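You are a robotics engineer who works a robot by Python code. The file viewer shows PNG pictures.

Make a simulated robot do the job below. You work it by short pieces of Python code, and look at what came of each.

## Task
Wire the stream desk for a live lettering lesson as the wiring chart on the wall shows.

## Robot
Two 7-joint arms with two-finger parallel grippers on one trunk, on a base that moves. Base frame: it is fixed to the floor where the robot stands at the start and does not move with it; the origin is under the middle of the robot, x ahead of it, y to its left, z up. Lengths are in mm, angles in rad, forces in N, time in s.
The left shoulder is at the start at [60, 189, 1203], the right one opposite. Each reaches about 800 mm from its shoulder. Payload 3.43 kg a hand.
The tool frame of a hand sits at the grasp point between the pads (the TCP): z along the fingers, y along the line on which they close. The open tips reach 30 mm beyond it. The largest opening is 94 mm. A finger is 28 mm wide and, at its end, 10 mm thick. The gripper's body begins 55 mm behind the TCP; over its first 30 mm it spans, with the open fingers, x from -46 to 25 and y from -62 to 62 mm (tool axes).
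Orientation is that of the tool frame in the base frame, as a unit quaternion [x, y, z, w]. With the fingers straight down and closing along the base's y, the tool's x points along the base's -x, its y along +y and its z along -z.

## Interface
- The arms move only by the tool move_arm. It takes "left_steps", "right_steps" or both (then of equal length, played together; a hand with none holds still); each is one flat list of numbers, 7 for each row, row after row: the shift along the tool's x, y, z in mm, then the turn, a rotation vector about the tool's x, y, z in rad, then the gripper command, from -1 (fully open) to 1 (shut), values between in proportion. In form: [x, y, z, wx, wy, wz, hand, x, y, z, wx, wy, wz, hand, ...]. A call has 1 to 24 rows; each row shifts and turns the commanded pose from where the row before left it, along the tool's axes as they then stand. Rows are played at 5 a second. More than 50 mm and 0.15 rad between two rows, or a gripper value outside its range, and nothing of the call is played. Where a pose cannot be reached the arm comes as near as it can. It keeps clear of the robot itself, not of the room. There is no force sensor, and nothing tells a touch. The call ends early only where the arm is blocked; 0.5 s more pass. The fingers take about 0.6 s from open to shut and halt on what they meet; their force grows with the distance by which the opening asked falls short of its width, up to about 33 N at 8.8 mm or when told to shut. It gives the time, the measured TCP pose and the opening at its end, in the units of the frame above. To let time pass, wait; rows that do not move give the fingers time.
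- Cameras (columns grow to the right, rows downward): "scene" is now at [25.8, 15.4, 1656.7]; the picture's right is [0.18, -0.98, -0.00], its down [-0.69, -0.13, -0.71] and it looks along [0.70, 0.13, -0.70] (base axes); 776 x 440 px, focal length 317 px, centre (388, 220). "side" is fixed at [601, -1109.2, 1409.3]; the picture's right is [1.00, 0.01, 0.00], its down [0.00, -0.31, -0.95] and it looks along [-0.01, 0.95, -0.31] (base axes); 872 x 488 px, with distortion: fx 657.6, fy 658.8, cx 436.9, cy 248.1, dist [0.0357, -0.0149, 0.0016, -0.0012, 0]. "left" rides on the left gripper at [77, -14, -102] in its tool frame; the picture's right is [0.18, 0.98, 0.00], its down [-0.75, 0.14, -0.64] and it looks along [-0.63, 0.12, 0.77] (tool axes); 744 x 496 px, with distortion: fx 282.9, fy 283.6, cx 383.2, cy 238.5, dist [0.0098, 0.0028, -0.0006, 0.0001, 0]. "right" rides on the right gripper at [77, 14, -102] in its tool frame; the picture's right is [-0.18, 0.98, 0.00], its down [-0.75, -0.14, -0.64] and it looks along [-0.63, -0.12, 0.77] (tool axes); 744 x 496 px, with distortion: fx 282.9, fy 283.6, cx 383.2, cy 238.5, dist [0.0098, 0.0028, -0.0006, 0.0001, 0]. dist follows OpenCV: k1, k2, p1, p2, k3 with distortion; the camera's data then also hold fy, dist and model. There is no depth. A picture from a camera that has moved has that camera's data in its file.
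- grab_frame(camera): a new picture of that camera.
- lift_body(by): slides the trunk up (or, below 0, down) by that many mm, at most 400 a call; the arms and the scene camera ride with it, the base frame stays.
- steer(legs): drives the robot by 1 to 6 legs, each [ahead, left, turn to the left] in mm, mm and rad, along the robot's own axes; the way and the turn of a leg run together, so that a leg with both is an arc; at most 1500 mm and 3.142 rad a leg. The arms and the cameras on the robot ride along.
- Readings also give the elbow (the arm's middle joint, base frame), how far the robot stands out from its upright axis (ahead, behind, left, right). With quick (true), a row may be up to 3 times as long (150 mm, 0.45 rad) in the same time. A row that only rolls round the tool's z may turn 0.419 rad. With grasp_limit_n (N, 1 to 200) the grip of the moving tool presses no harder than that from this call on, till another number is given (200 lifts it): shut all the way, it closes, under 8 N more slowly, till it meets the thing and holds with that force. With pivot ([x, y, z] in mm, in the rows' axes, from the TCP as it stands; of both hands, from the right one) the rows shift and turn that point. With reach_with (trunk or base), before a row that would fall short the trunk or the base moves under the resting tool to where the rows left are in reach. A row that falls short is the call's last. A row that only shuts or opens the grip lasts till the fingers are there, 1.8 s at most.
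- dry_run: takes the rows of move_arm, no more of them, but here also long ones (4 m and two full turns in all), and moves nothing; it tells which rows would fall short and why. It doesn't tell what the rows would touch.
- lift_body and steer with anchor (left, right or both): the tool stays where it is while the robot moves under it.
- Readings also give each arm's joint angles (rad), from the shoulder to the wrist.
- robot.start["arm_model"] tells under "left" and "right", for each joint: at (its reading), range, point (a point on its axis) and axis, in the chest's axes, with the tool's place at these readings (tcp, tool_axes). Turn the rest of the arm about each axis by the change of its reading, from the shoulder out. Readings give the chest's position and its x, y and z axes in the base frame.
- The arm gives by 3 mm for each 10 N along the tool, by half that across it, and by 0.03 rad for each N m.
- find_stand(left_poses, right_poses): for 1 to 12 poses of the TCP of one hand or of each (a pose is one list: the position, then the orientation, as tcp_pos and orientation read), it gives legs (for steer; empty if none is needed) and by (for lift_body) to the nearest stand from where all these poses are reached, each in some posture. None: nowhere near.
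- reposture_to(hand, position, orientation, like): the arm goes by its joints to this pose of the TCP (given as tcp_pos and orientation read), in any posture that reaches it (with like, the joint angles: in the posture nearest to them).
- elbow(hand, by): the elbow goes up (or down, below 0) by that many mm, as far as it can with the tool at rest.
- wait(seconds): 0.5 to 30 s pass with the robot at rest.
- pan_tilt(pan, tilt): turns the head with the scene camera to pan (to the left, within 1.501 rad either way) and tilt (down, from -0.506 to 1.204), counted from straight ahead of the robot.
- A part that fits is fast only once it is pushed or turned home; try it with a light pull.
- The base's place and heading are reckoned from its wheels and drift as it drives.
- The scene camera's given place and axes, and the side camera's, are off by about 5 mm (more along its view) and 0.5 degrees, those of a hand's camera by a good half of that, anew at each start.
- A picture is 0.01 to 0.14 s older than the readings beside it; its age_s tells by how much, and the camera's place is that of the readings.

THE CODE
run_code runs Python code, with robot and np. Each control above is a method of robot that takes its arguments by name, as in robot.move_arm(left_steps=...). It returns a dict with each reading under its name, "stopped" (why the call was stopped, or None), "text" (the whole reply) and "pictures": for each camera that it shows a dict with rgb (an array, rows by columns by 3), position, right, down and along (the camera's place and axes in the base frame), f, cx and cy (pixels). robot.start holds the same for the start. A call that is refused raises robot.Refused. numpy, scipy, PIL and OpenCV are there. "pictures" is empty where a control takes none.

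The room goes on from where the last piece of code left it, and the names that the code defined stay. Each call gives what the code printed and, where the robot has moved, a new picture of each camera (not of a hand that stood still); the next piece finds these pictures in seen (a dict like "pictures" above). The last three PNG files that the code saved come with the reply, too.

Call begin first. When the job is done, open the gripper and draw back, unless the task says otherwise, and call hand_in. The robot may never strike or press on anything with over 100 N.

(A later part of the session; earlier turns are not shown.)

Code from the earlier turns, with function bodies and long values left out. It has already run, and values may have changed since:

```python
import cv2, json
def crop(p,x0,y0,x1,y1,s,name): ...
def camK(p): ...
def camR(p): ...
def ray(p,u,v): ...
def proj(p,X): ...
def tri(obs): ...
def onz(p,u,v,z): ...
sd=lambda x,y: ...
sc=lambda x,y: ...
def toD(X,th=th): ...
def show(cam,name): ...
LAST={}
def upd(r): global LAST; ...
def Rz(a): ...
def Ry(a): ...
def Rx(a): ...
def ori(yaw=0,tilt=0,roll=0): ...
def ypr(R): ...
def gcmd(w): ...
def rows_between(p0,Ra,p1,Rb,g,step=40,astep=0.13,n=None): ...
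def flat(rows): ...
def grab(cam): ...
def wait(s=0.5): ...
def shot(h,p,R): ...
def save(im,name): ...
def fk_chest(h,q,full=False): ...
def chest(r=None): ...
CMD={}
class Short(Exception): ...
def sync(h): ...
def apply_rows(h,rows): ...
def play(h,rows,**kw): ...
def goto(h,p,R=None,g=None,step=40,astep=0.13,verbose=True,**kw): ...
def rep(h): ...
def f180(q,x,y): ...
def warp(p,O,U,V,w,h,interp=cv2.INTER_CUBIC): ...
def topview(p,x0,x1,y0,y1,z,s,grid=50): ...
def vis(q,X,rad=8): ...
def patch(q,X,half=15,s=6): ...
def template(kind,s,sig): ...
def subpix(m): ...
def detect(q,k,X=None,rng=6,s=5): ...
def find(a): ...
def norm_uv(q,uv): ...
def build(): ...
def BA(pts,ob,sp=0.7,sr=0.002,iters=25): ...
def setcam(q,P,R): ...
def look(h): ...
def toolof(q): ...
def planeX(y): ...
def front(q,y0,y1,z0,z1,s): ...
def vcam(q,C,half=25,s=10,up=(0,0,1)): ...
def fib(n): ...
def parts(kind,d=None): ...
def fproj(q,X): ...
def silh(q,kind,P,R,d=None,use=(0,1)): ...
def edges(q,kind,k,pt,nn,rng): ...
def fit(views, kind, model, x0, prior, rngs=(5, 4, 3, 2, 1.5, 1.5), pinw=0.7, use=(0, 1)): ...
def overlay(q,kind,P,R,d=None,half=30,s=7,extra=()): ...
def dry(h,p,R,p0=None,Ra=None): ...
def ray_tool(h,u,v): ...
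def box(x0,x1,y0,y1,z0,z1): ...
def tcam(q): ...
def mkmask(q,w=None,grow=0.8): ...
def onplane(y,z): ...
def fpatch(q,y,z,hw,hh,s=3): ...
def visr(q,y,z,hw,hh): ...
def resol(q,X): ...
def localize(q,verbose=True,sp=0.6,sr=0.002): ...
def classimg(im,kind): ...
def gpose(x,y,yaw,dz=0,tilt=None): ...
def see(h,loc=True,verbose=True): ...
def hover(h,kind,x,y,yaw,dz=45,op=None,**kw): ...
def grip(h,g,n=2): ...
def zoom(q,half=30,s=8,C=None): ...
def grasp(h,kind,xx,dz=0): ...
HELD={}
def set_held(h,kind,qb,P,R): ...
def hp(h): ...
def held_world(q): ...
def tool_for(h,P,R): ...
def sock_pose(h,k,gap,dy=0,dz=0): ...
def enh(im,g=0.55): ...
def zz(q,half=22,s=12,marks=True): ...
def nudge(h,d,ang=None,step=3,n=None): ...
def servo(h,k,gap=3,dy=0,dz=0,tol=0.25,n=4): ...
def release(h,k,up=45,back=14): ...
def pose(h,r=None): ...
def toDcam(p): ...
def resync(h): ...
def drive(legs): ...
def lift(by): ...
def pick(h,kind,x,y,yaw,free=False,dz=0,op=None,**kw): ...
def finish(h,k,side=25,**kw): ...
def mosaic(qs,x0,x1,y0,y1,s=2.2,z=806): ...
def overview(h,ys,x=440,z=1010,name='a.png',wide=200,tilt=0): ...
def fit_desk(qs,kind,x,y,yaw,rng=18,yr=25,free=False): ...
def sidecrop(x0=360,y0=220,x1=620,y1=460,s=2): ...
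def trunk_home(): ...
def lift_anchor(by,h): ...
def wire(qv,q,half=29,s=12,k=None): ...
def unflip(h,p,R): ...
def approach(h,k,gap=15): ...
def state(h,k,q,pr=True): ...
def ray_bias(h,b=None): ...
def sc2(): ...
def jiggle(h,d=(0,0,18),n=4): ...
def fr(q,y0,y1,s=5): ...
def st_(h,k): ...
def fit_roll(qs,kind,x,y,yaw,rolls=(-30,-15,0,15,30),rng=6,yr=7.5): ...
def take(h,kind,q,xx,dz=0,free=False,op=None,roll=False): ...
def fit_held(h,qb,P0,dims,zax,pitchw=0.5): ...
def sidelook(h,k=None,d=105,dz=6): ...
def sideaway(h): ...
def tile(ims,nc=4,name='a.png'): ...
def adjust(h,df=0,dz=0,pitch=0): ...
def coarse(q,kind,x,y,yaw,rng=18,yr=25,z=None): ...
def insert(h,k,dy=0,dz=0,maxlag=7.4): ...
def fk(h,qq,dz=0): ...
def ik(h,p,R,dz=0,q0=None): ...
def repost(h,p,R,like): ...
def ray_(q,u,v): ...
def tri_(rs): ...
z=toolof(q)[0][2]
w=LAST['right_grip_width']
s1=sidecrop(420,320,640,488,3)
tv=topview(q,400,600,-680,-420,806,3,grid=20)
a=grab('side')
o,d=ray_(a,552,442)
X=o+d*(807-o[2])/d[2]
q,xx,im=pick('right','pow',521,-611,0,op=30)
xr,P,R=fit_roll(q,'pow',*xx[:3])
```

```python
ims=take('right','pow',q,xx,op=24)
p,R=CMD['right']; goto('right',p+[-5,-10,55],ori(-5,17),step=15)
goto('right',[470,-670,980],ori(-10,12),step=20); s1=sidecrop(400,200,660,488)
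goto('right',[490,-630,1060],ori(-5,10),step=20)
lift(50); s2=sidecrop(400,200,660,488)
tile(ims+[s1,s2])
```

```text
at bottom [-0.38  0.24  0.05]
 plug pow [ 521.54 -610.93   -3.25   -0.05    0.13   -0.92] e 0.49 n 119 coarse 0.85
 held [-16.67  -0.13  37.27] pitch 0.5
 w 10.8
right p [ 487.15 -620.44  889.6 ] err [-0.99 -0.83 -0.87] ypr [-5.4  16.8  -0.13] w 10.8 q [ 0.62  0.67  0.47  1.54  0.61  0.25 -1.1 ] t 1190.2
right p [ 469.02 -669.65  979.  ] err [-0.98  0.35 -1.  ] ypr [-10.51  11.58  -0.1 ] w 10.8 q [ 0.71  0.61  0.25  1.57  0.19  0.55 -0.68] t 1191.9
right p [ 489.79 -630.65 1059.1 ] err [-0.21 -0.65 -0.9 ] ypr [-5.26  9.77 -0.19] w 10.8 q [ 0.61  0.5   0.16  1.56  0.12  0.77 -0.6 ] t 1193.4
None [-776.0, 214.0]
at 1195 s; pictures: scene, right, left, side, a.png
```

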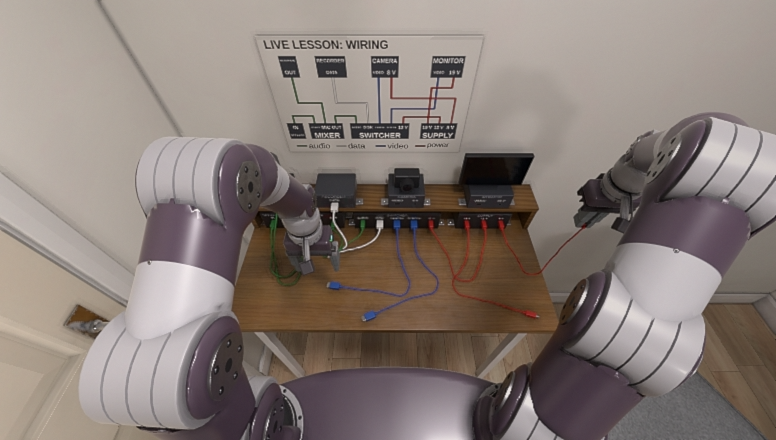

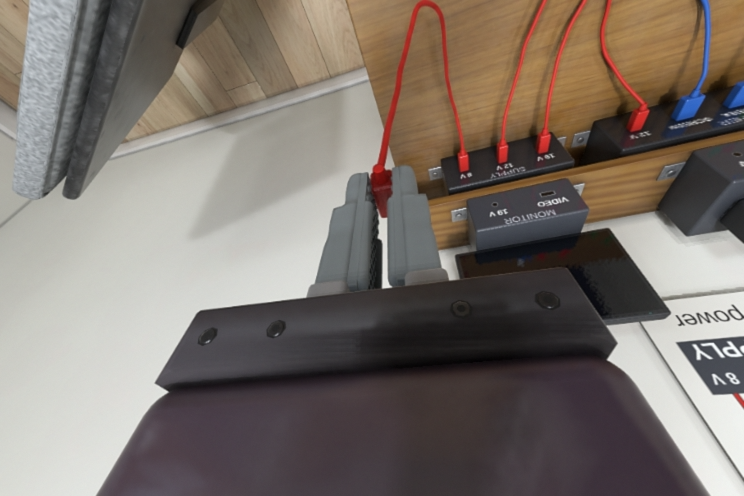

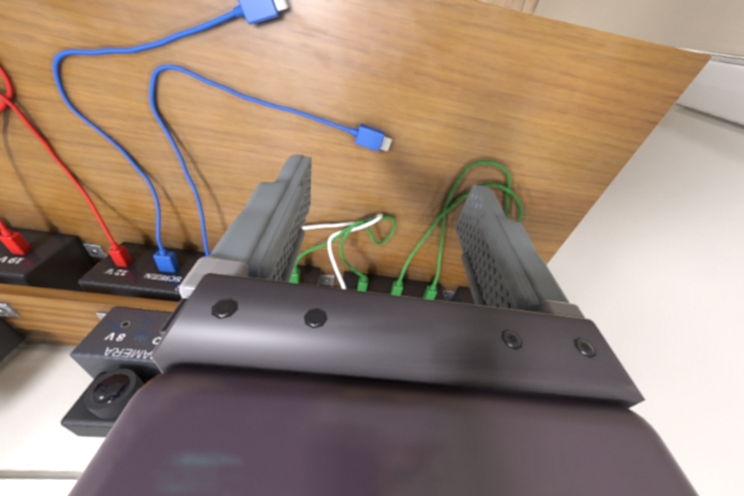

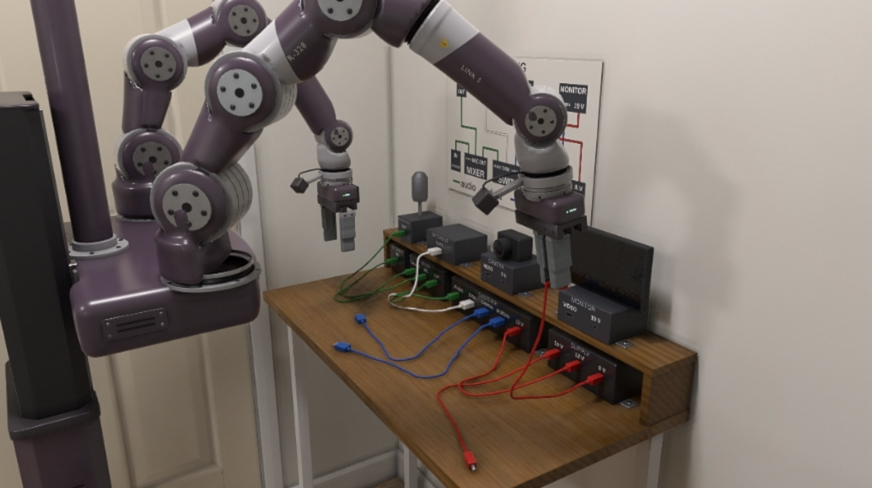

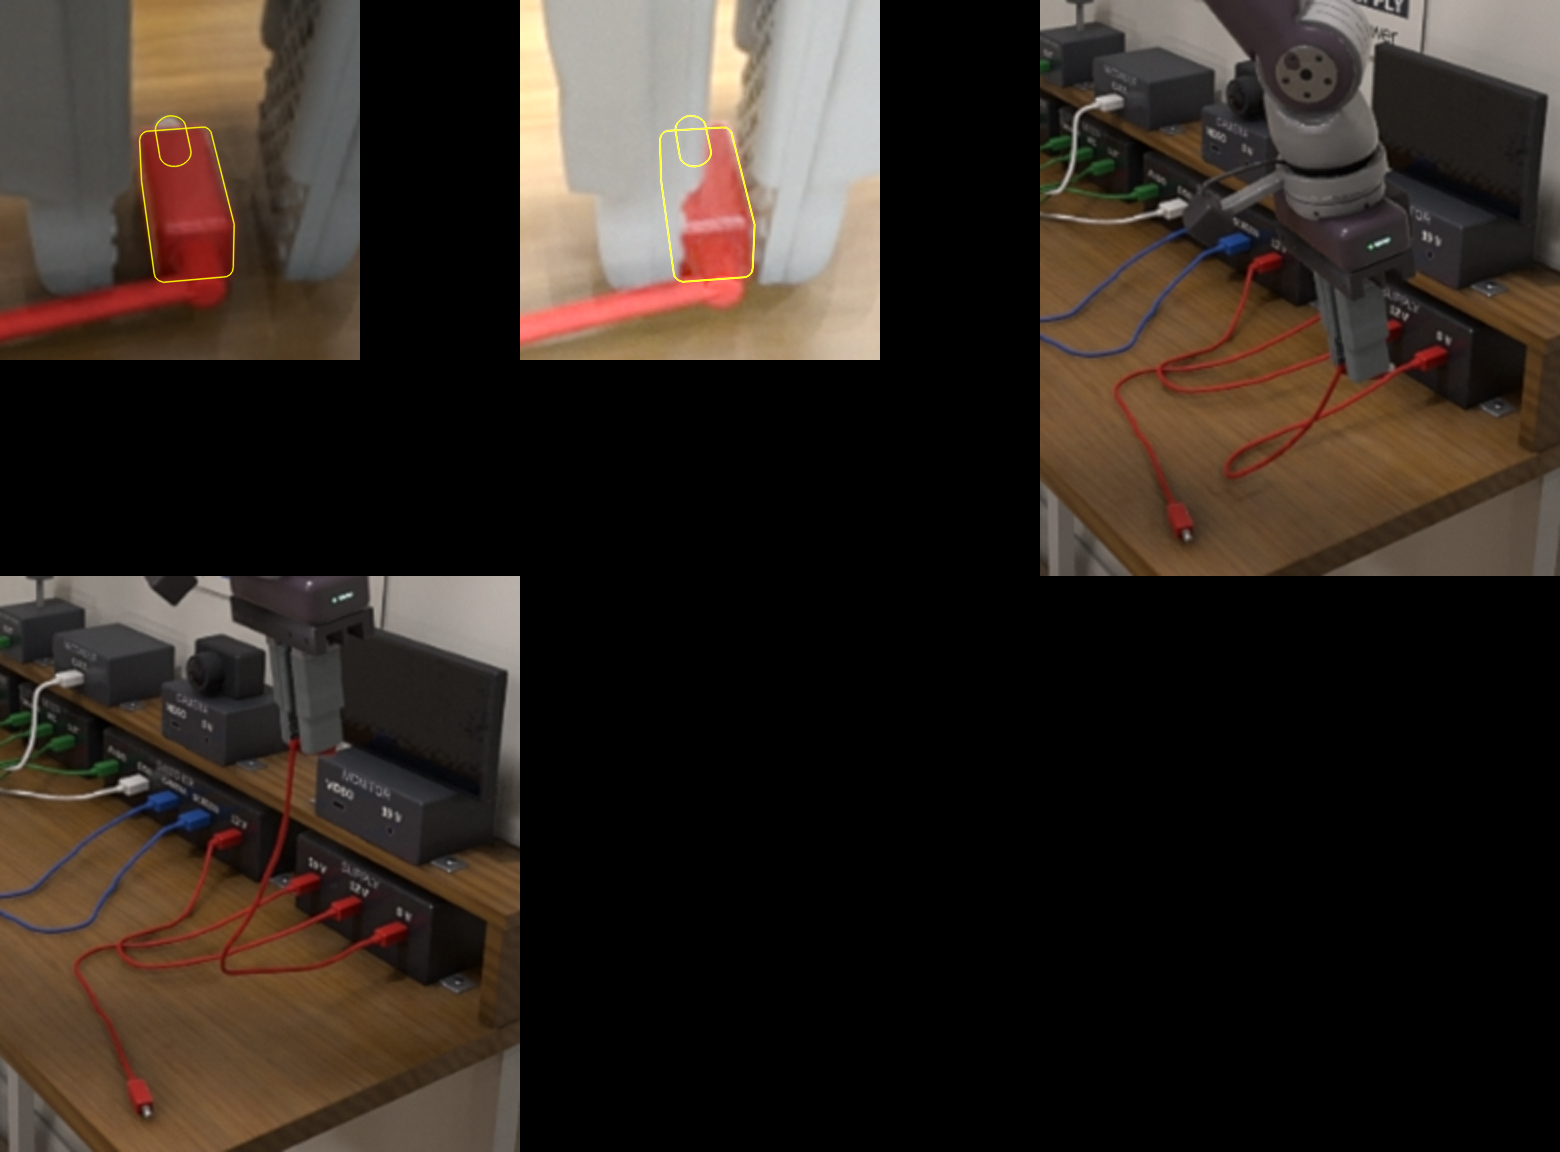

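```python
goto('right',[520,-470,1125],ori(0,10),step=20)
goto('right',[540,-340,1075],ori(0,10),step=20)
goto('right',[570,-275,1005],ori(0,10),step=15); q=see('right')
a=grab('side'); b=grab('scene')
tile([cv2.resize(a['rgb'][200:320,440:580],None,fx=5,fy=5,interpolation=cv2.INTER_CUBIC)])
print(tri_([ray_(a,499,246),ray_(b,406,186)]))
```

```text
right p [ 521.03 -468.92 1125.  ] err [1.03 1.08 0.  ] ypr [-0.35  9.72  0.12] w 10.8 q [ 0.24  0.37  0.17  1.71  0.06  0.73 -0.27] t 1197.7
right p [ 540.88 -340.26 1077.6 ] err [ 0.88 -0.26  2.6 ] ypr [ 0.   10.05 -0.01] w 10.8 q [-0.09  0.45  0.23  1.69 -0.03  0.6   0.11] t 1200.0
right p [ 572.16 -276.47 1005.4 ] err [ 2.16 -1.47  0.4 ] ypr [-0.11  9.91 -0.07] w 10.8 q [-0.22  0.69  0.25  1.5  -0.08  0.53  0.29] t 1202.4
 loc right n 9 1 dx [-0.66 -0.34 -0.21 -1.11  1.31  0.96] res 0.07
[ 698.57 -238.07  993.77]
at 1203 s; pictures: scene, right, side, a.png
```

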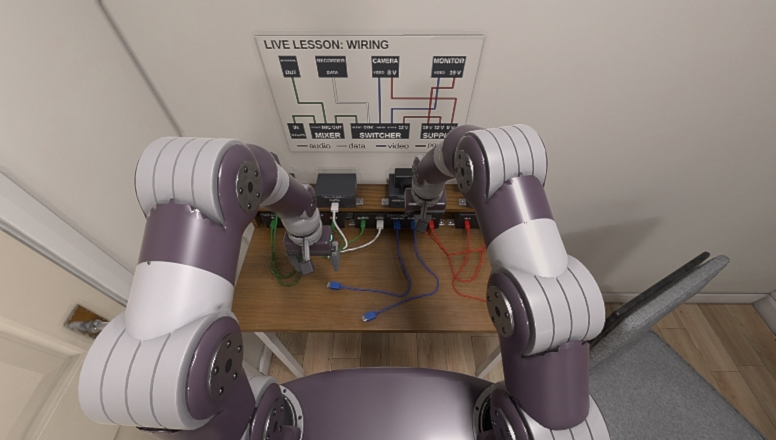

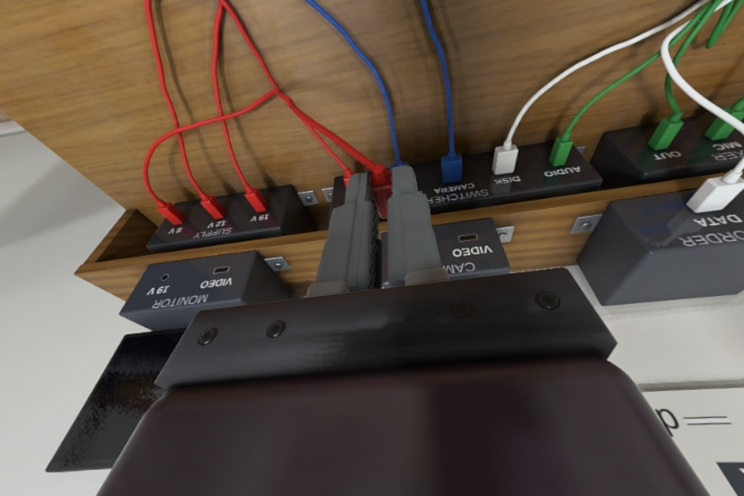

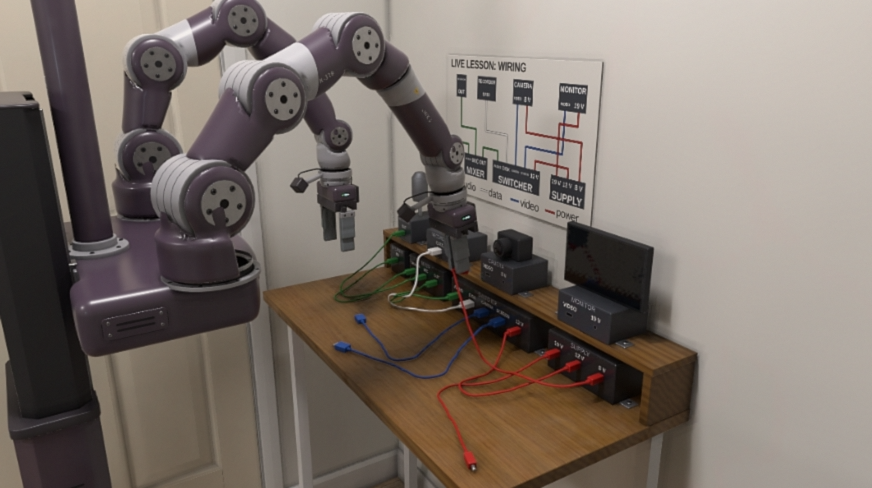

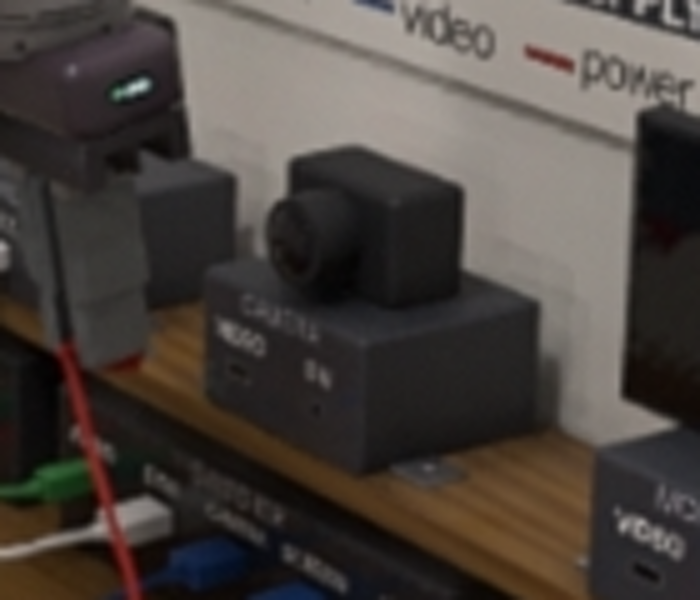

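```python
approach('right','CAM_8',25); q=see('right'); print(state('right','CAM_8',q))
goto('left',[480,-80,1050],ori(-30,8))
qr=sidelook('right',d=105,dz=10)
tile([wire(qr,q,29,12),zz(q,s=9),zz(HELD['right']['qb'],s=9)])
```

```text
right p [ 594.12 -273.05  971.7 ] err [ 0.78 -1.54  1.31] ypr [-0.49  9.38 -0.24] w 10.8 q [-0.22  0.83  0.23  1.37 -0.08  0.55  0.29] t 1203.9
right p [ 625.61 -273.71  955.7 ] err [ 2.26 -2.21  0.31] ypr [-0.52 21.45 -0.17] w 10.8 q [-0.22  0.83  0.31  1.36 -0.32  0.28  0.52] t 1205.0
 loc right n 42 3 dx [-0.77 -0.58 -0.63  0.83  0.45 -0.55] res 0.06
(array([-24.24,  -1.69,  -0.44]), array([-0.,  0., -0.]), array([-25.,   0.,   0.]))
left p [ 480.03  -80.78 1049.1 ] err [ 0.03 -0.78 -0.9 ] ypr [-29.66   8.15   0.2 ] w 79.6 q [-0.19  0.17  0.67  1.62  0.08  0.55 -0.39] t 1206.9
 loc left n 5 0 dx [-0.55 -1.04 -0.02 -1.48  0.96 -1.55] res 0.04
at 1211 s; pictures: scene, right, left, side, a.png
```

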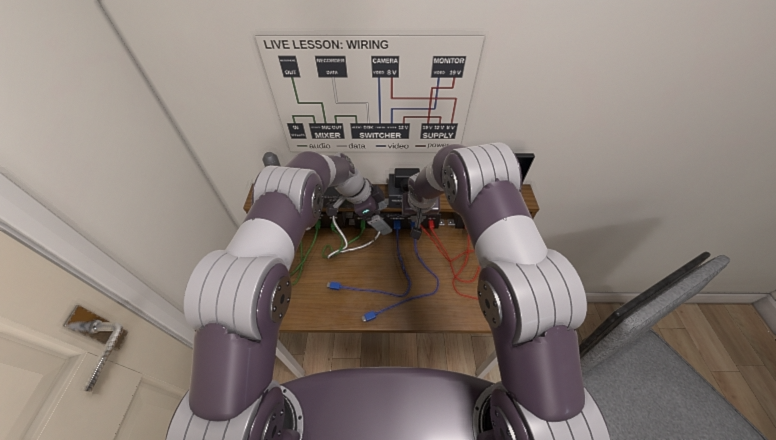

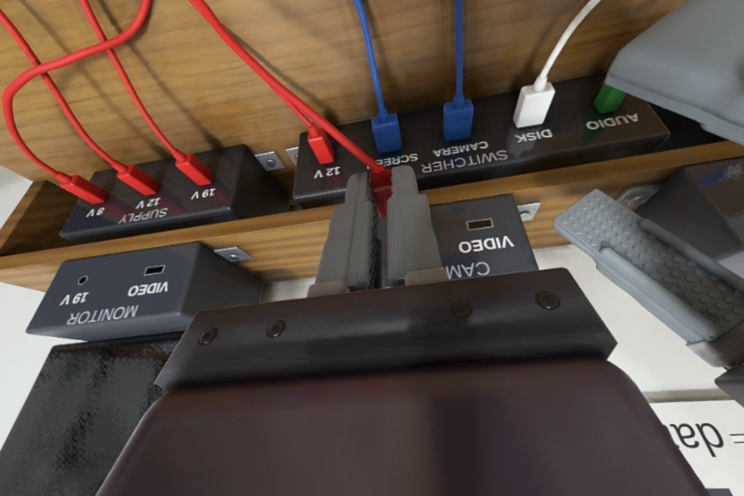

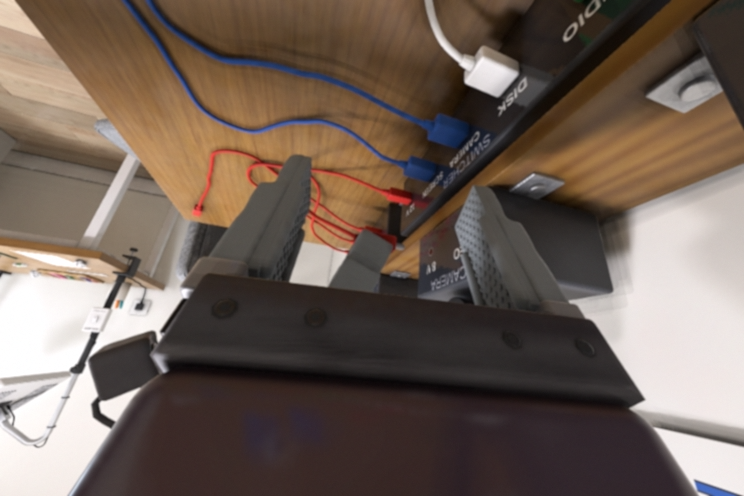

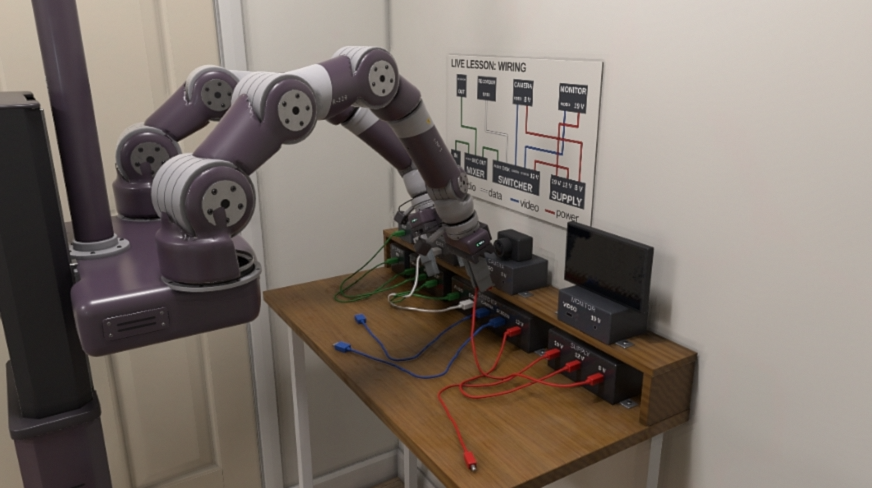

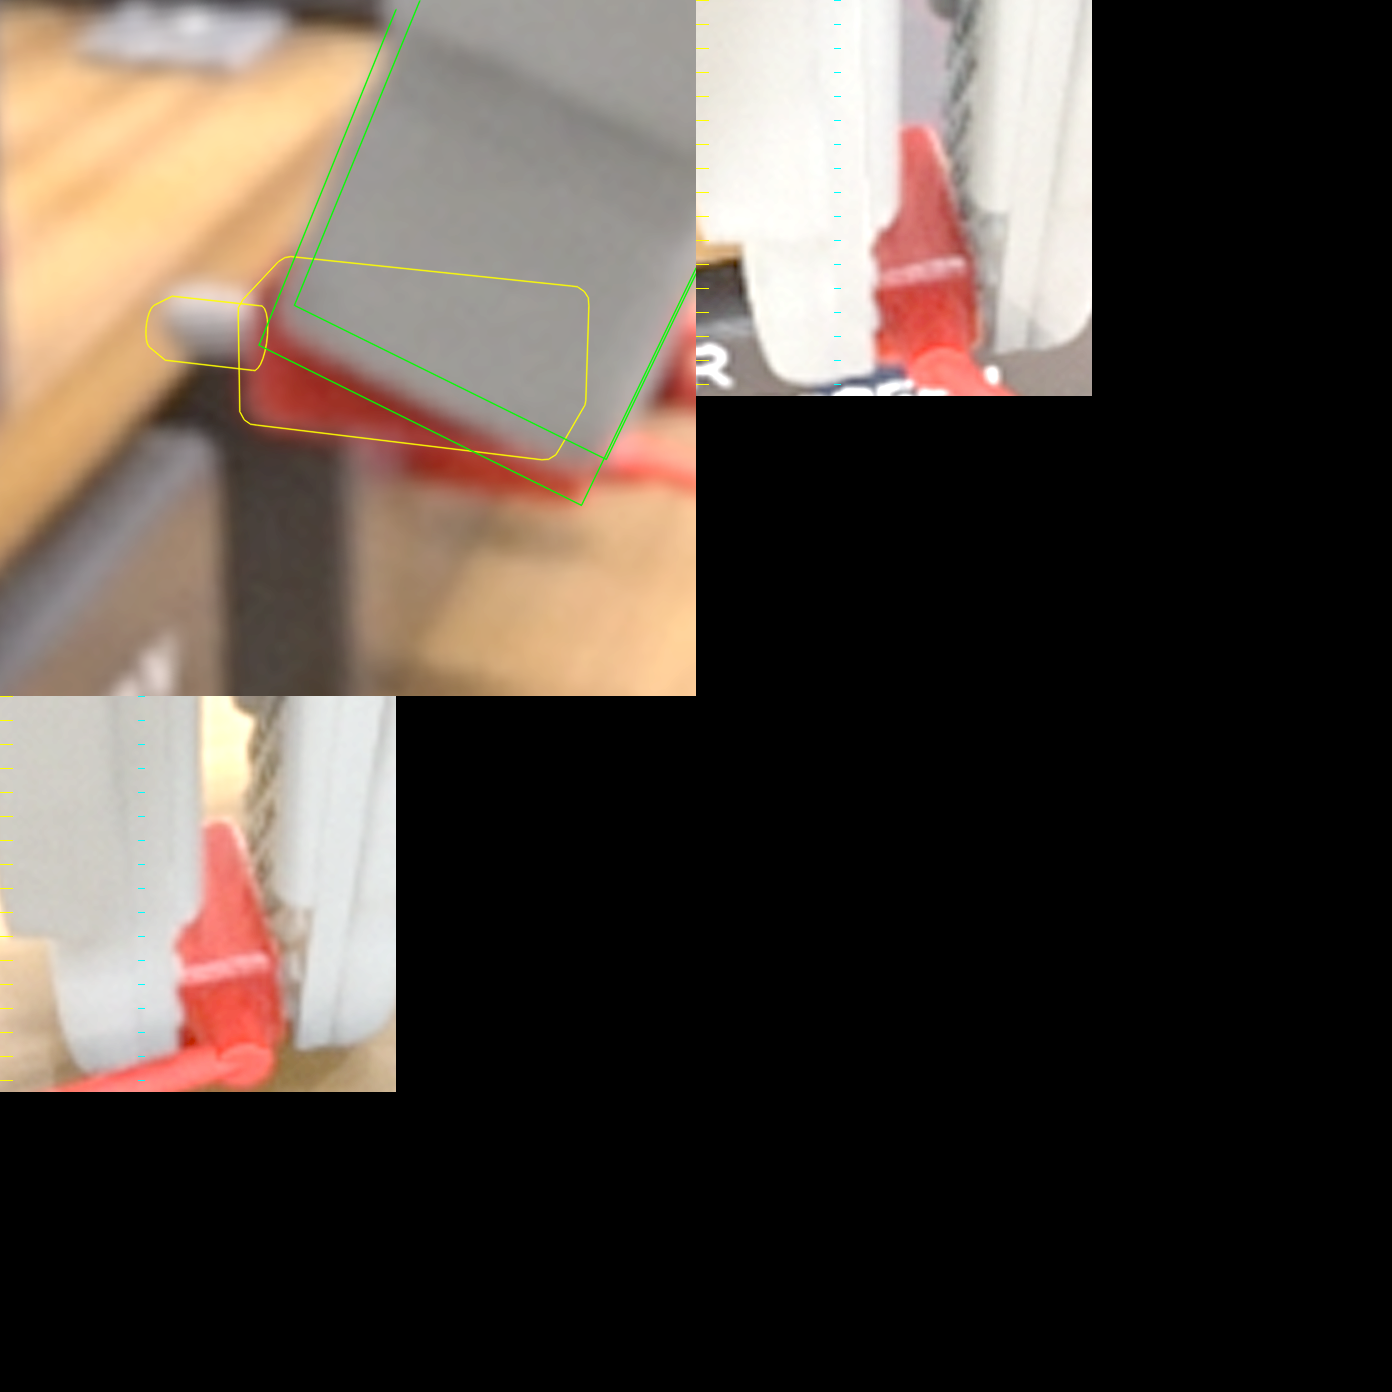

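```python
adjust('right',-0.8,0.6,0); sideaway('right'); goto('left',[440,0,1030],ori(0,0)); tile(finish('right','CAM_8'))
```

```text
left p [ 439.27    0.8  1030.  ] err [-0.73  0.8  -0.  ] ypr [ 0.38  0.11 -0.03] w 79.6 q [-0.01  0.15  0.69  1.71 -0.    0.59  0.02] t 1215.4
 loc right n 42 3 dx [-0.88 -0.58 -0.67  0.78  0.61 -0.68] res 0.06
 start [-3.15 -0.13  0.  ] [-0.12  0.03 -0.06] base [-0.27  2.14  0.29]
 depth/lag/z 1.4/1.6/-0.2 2.9/2.6/-0.2 3.9/3.6/-0.2 4.6/4.9/-0.2 7.3/4.2/-0.2 8.8/4.2/-0.2 9.0/5.5/-0.2 end [ 9.03  0.12 -0.2 ] click True
 pull test: moved 0.01
 loc right n 44 1 dx [-0.58 -0.61 -0.87  0.93  0.38 -1.16] res 0.07
OK True
at 1233 s; pictures: scene, right, left, side, a.png
```

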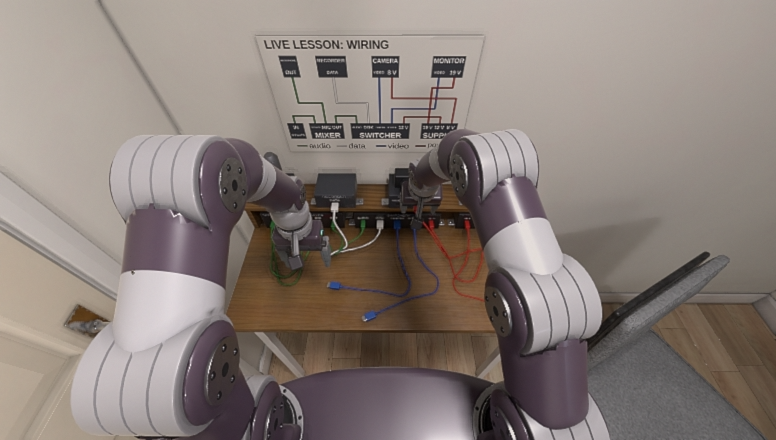

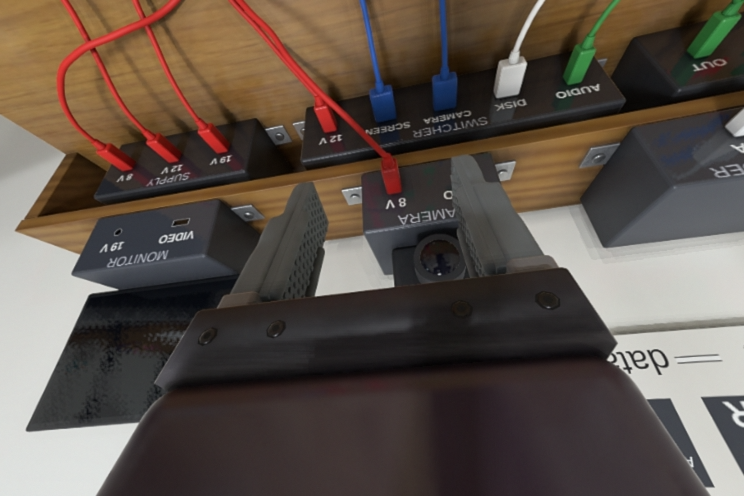

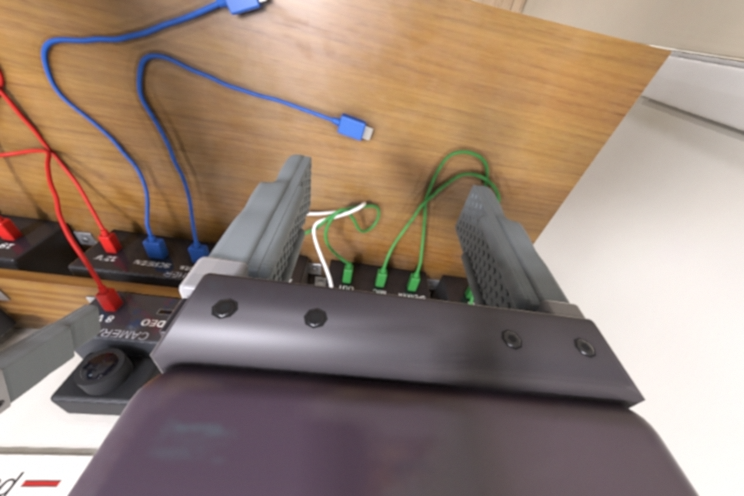

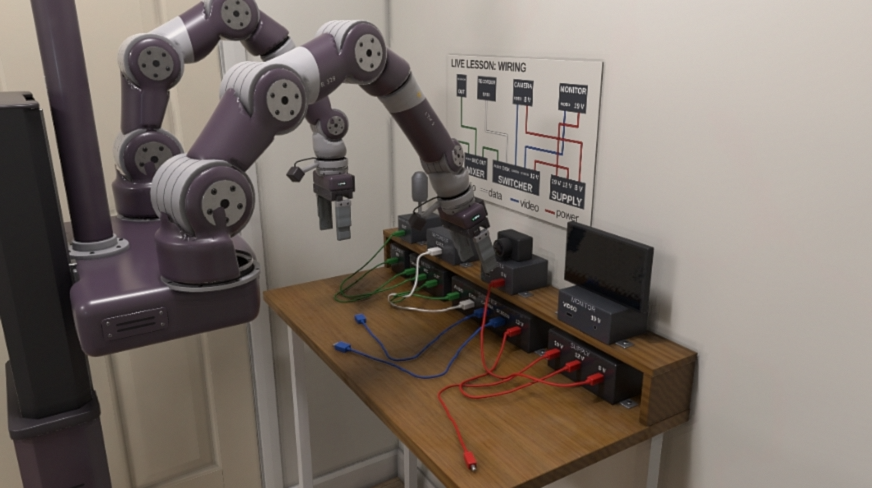

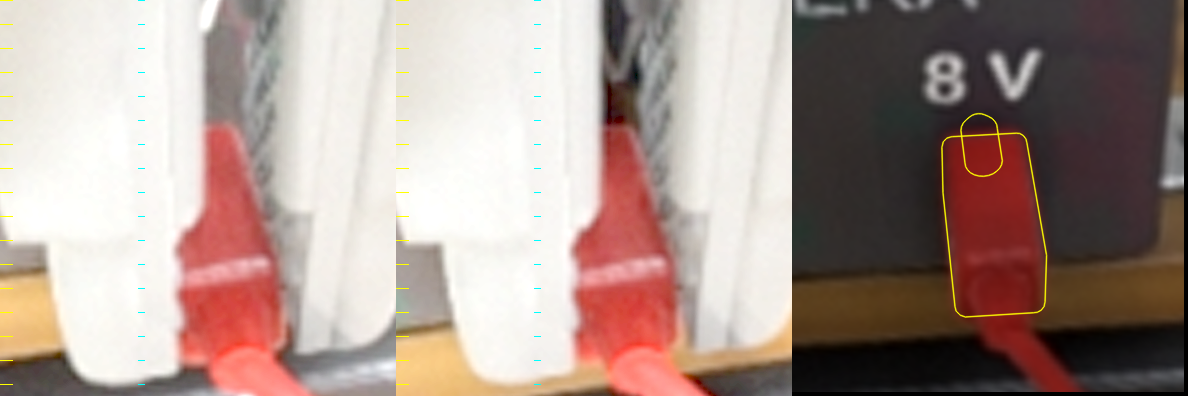

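```python
goto('right',[520,-350,1050],ori(-10,8)); goto('right',[410,-540,980],ori(-100,10))
q,xx,im=pick('right','pow',382,-594,-112,op=30)
tile([im])
```

```text
right p [ 521.56 -351.51 1050.7 ] err [ 1.56 -1.51  0.7 ] ypr [-9.87  8.19 -0.05] w 69.5 q [-0.07  0.44  0.3   1.72 -0.07  0.55  0.3 ] t 1234.6
right p [ 409.67 -541.82  981.6 ] err [-0.33 -1.82  1.6 ] ypr [-100.08    9.99   -0.14] w 69.5 q [ 0.39  0.38  0.58  1.78 -0.45  0.4   1.77] t 1237.8
right p [ 393.34 -570.21  882.9 ] err [ 1.04 -1.71  2.3 ] ypr [-112.25   22.2    -0.09] w 29.5 q [ 0.36  0.54  0.93  1.4  -0.97  0.47  2.52] t 1238.9
 plug pow [ 384.72 -593.06 -110.39   -0.05   -0.42   -0.84] e 0.34 n 127 coarse 0.91
at 1239 s; pictures: scene, right, side, a.png
```

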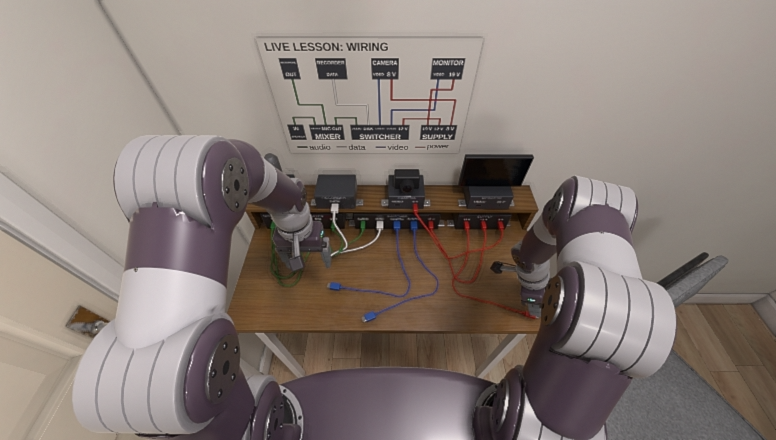

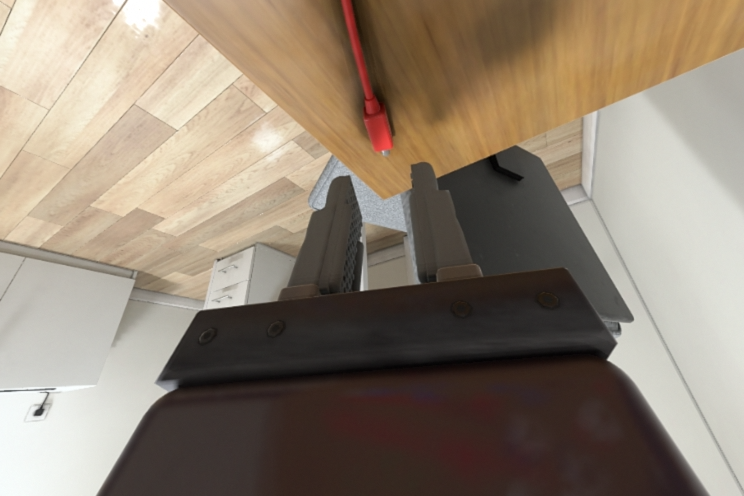

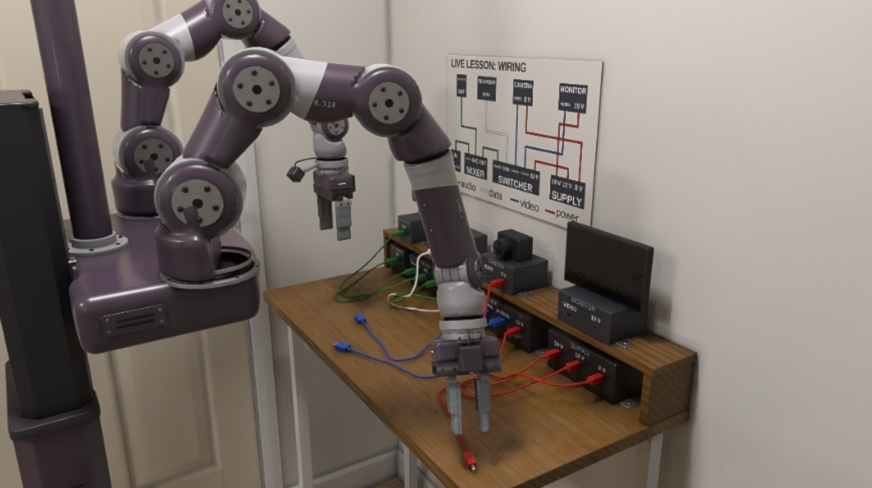

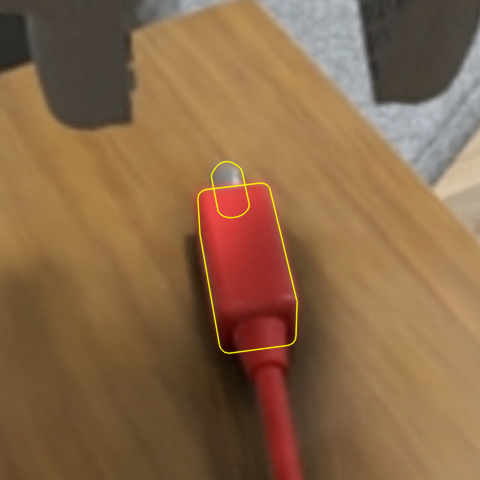

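```python
ims=take('right','pow',q,xx,op=24)
p,R=CMD['right']; goto('right',p+[3,5,55],ori(-105,17),step=15)
goto('right',[450,-540,975],ori(-50,8),step=20)
goto('right',[520,-530,990],ori(0,8),step=20)
approach('right','MON_19',25); q=see('right'); print(state('right','MON_19',q))
for d in (130,140,150,160): print(d,ik('left',np.array([615,-530+d,966.]),ori(-82,28)))
tile(ims+[zz(q,s=9),zz(HELD['right']['qb'],s=9)])
```

```text
at bottom [0.02 0.18 0.29]
 plug pow [ 385.13 -592.48 -110.15   -0.04    0.06   -0.86] e 0.29 n 120 coarse 0.91
 held [-14.14   0.21  36.8 ] pitch -0.13
 w 11.8
right p [ 396.57 -561.81  891.  ] err [ 0.36 -0.96  1.26] ypr [-105.06   16.96   -0.08] w 11.8 q [ 0.39  0.5   0.9   1.48 -0.94  0.36  2.35] t 1244.8
right p [ 450.27 -541.16  977.2 ] err [ 0.27 -1.16  2.2 ] ypr [-50.17   7.88   0.01] w 11.8 q [ 0.41  0.63  0.19  1.94 -0.25  0.26  0.71] t 1246.9
right p [ 520.08 -531.31  991.3 ] err [ 0.08 -1.31  1.3 ] ypr [-0.39  8.02  0.03] w 11.8 q [ 0.38  0.74  0.1   1.73  0.12  0.44 -0.47] t 1249.5
right p [ 593.07 -529.39  972.1 ] err [ 0.37 -0.43  1.57] ypr [-0.58 10.06  0.04] w 11.8 q [ 0.32  0.96  0.04  1.44  0.1   0.55 -0.39] t 1251.2
right p [ 622.45 -530.35  958.  ] err [-0.25 -1.39  2.47] ypr [-0.54 21.92  0.18] w 11.8 q [ 0.33  0.97  0.1   1.43  0.42  0.3  -0.7 ] t 1252.3
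 loc right n 17 1 dx [ 0.03  0.44 -1.25  0.3   0.67 -0.49] res 0.06
(array([-26.17,  -0.81,  -0.84]), array([ 0.,  0., -0.]), array([-25.,  -0.,   0.]))
130 (array([-0.54,  1.59, -0.21,  0.52,  0.46,  0.96, -1.1 ]), 3.0, 0.0)
140 (array([-0.53,  1.58, -0.21,  0.55,  0.47,  0.96, -1.12]), 0.6, 0.0)
150 (array([-0.51,  1.48, -0.09,  0.58,  0.49,  0.92, -1.17]), 0.0, 0.04)
160 (array([-0.5 ,  1.43, -0.08,  0.67,  0.51,  0.89, -1.21]), 0.0, 0.07)
at 1253 s; pictures: scene, right, side, a.png
```

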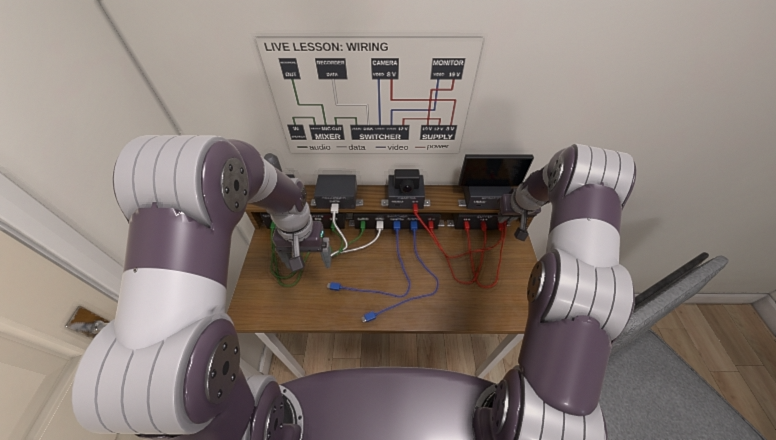

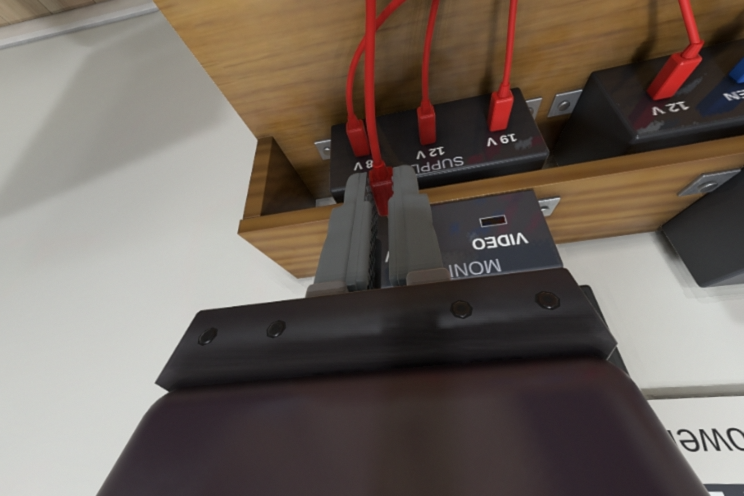

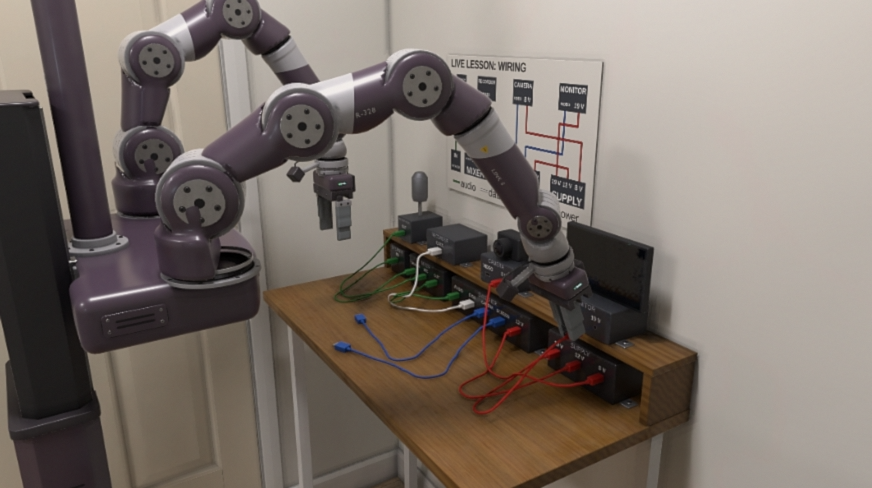

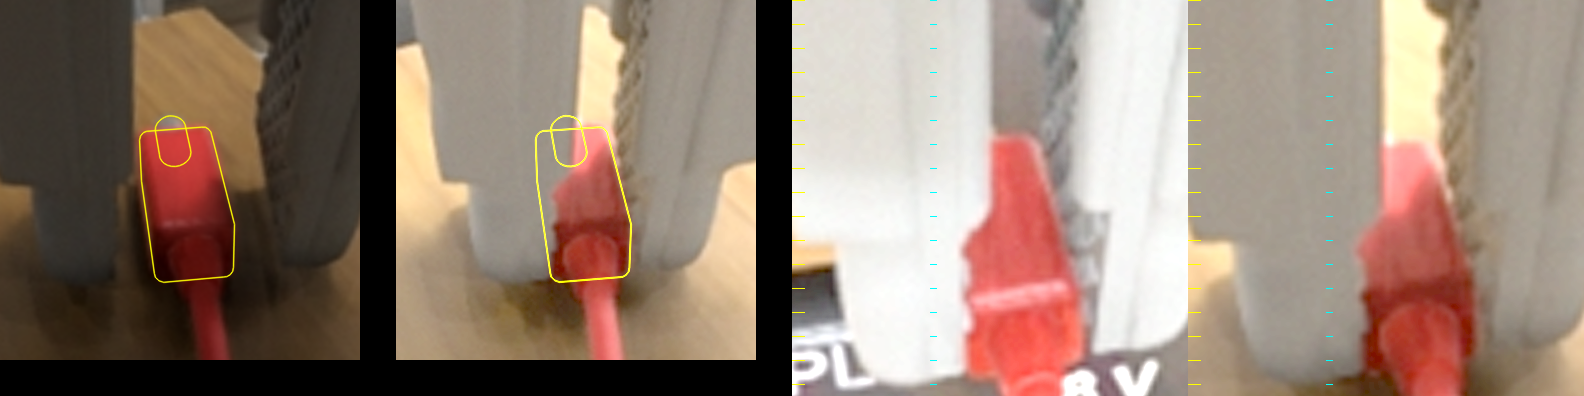

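```python
goto('left',[480,-200,1060],ori(-40,10))
qr=sidelook('right',d=155,dz=10)
tile([wire(qr,q,29,12)])
```

```text
left p [ 480.38 -200.68 1060.  ] err [ 0.38 -0.68 -0.  ] ypr [-39.78   9.99   0.11] w 79.6 q [-0.47  0.28  0.6   1.5   0.07  0.58 -0.28] t 1255.2
 loc left n 2 0 dx [-0.94 -0.04 -0.55  0.31  2.21 -0.62] res 0.06
at 1260 s; pictures: scene, left, side, a.png
```

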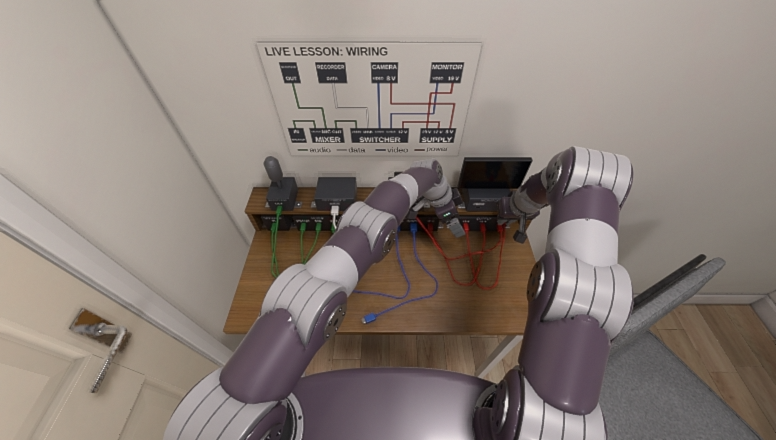

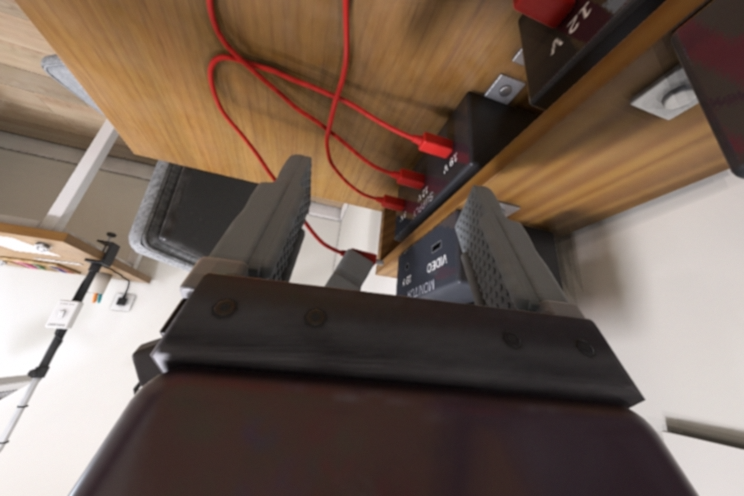

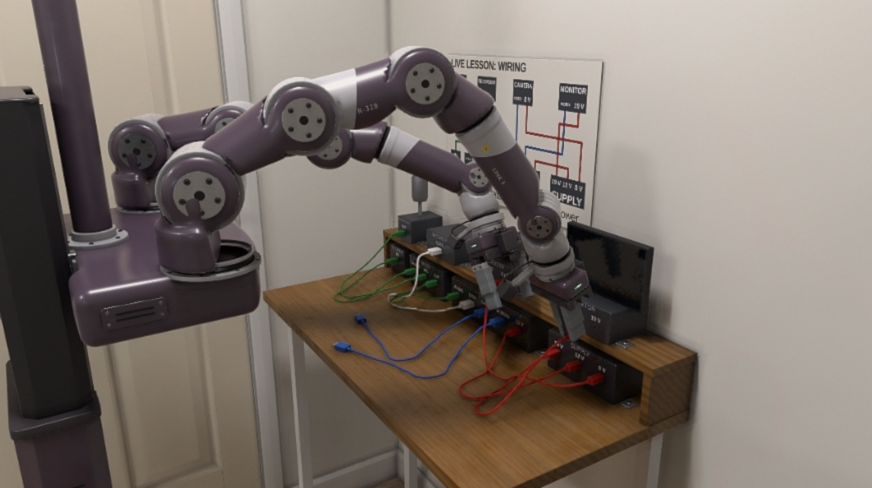

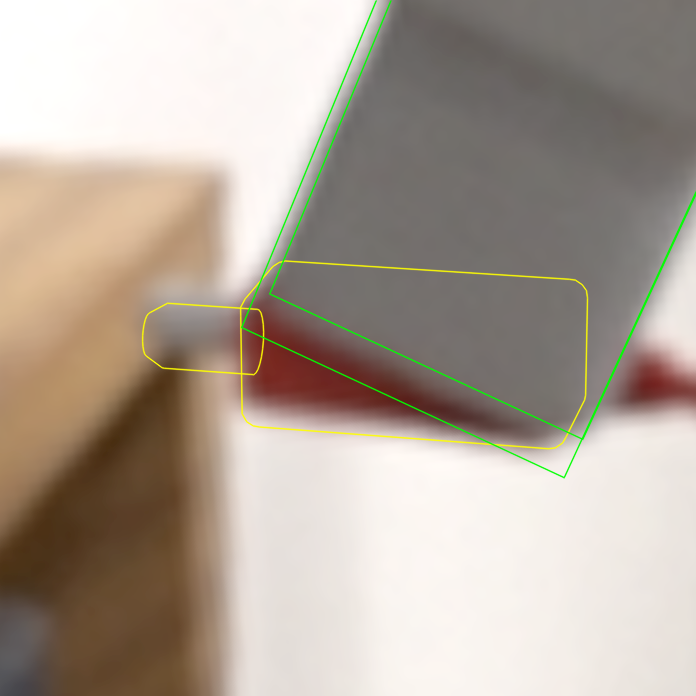

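```python
adjust('right',0,1.1,3.0); sideaway('right'); goto('left',[440,-20,1030],ori(0,0)); tile(finish('right','MON_19'))
```

```text
left p [ 440.08  -20.05 1029.6 ] err [ 0.08 -0.05 -0.4 ] ypr [0.38 0.32 0.26] w 79.6 q [-0.07  0.19  0.62  1.76 -0.01  0.56  0.08] t 1265.4
 loc right n 17 1 dx [-0.5  -0.24 -0.76  0.14  1.24 -0.93] res 0.08
 start [-3.24 -0.14  0.22] [-0.04 -0.18 -0.13] base [ 0.98  1.83 -0.2 ]
 depth/lag/z 0.9/2.1/0.1 2.6/2.4/0.1 3.0/4.0/0.0 4.2/4.8/0.1 7.5/3.5/0.1 8.1/4.4/0.1 8.4/5.6/0.1 end [8.4  0.11 0.12] click True
 pull test: moved 0.03
 loc right n 25 0 dx [-0.67 -0.34 -0.78  1.19  1.51 -0.57] res 0.09
OK True
at 1284 s; pictures: scene, right, left, side, a.png
```

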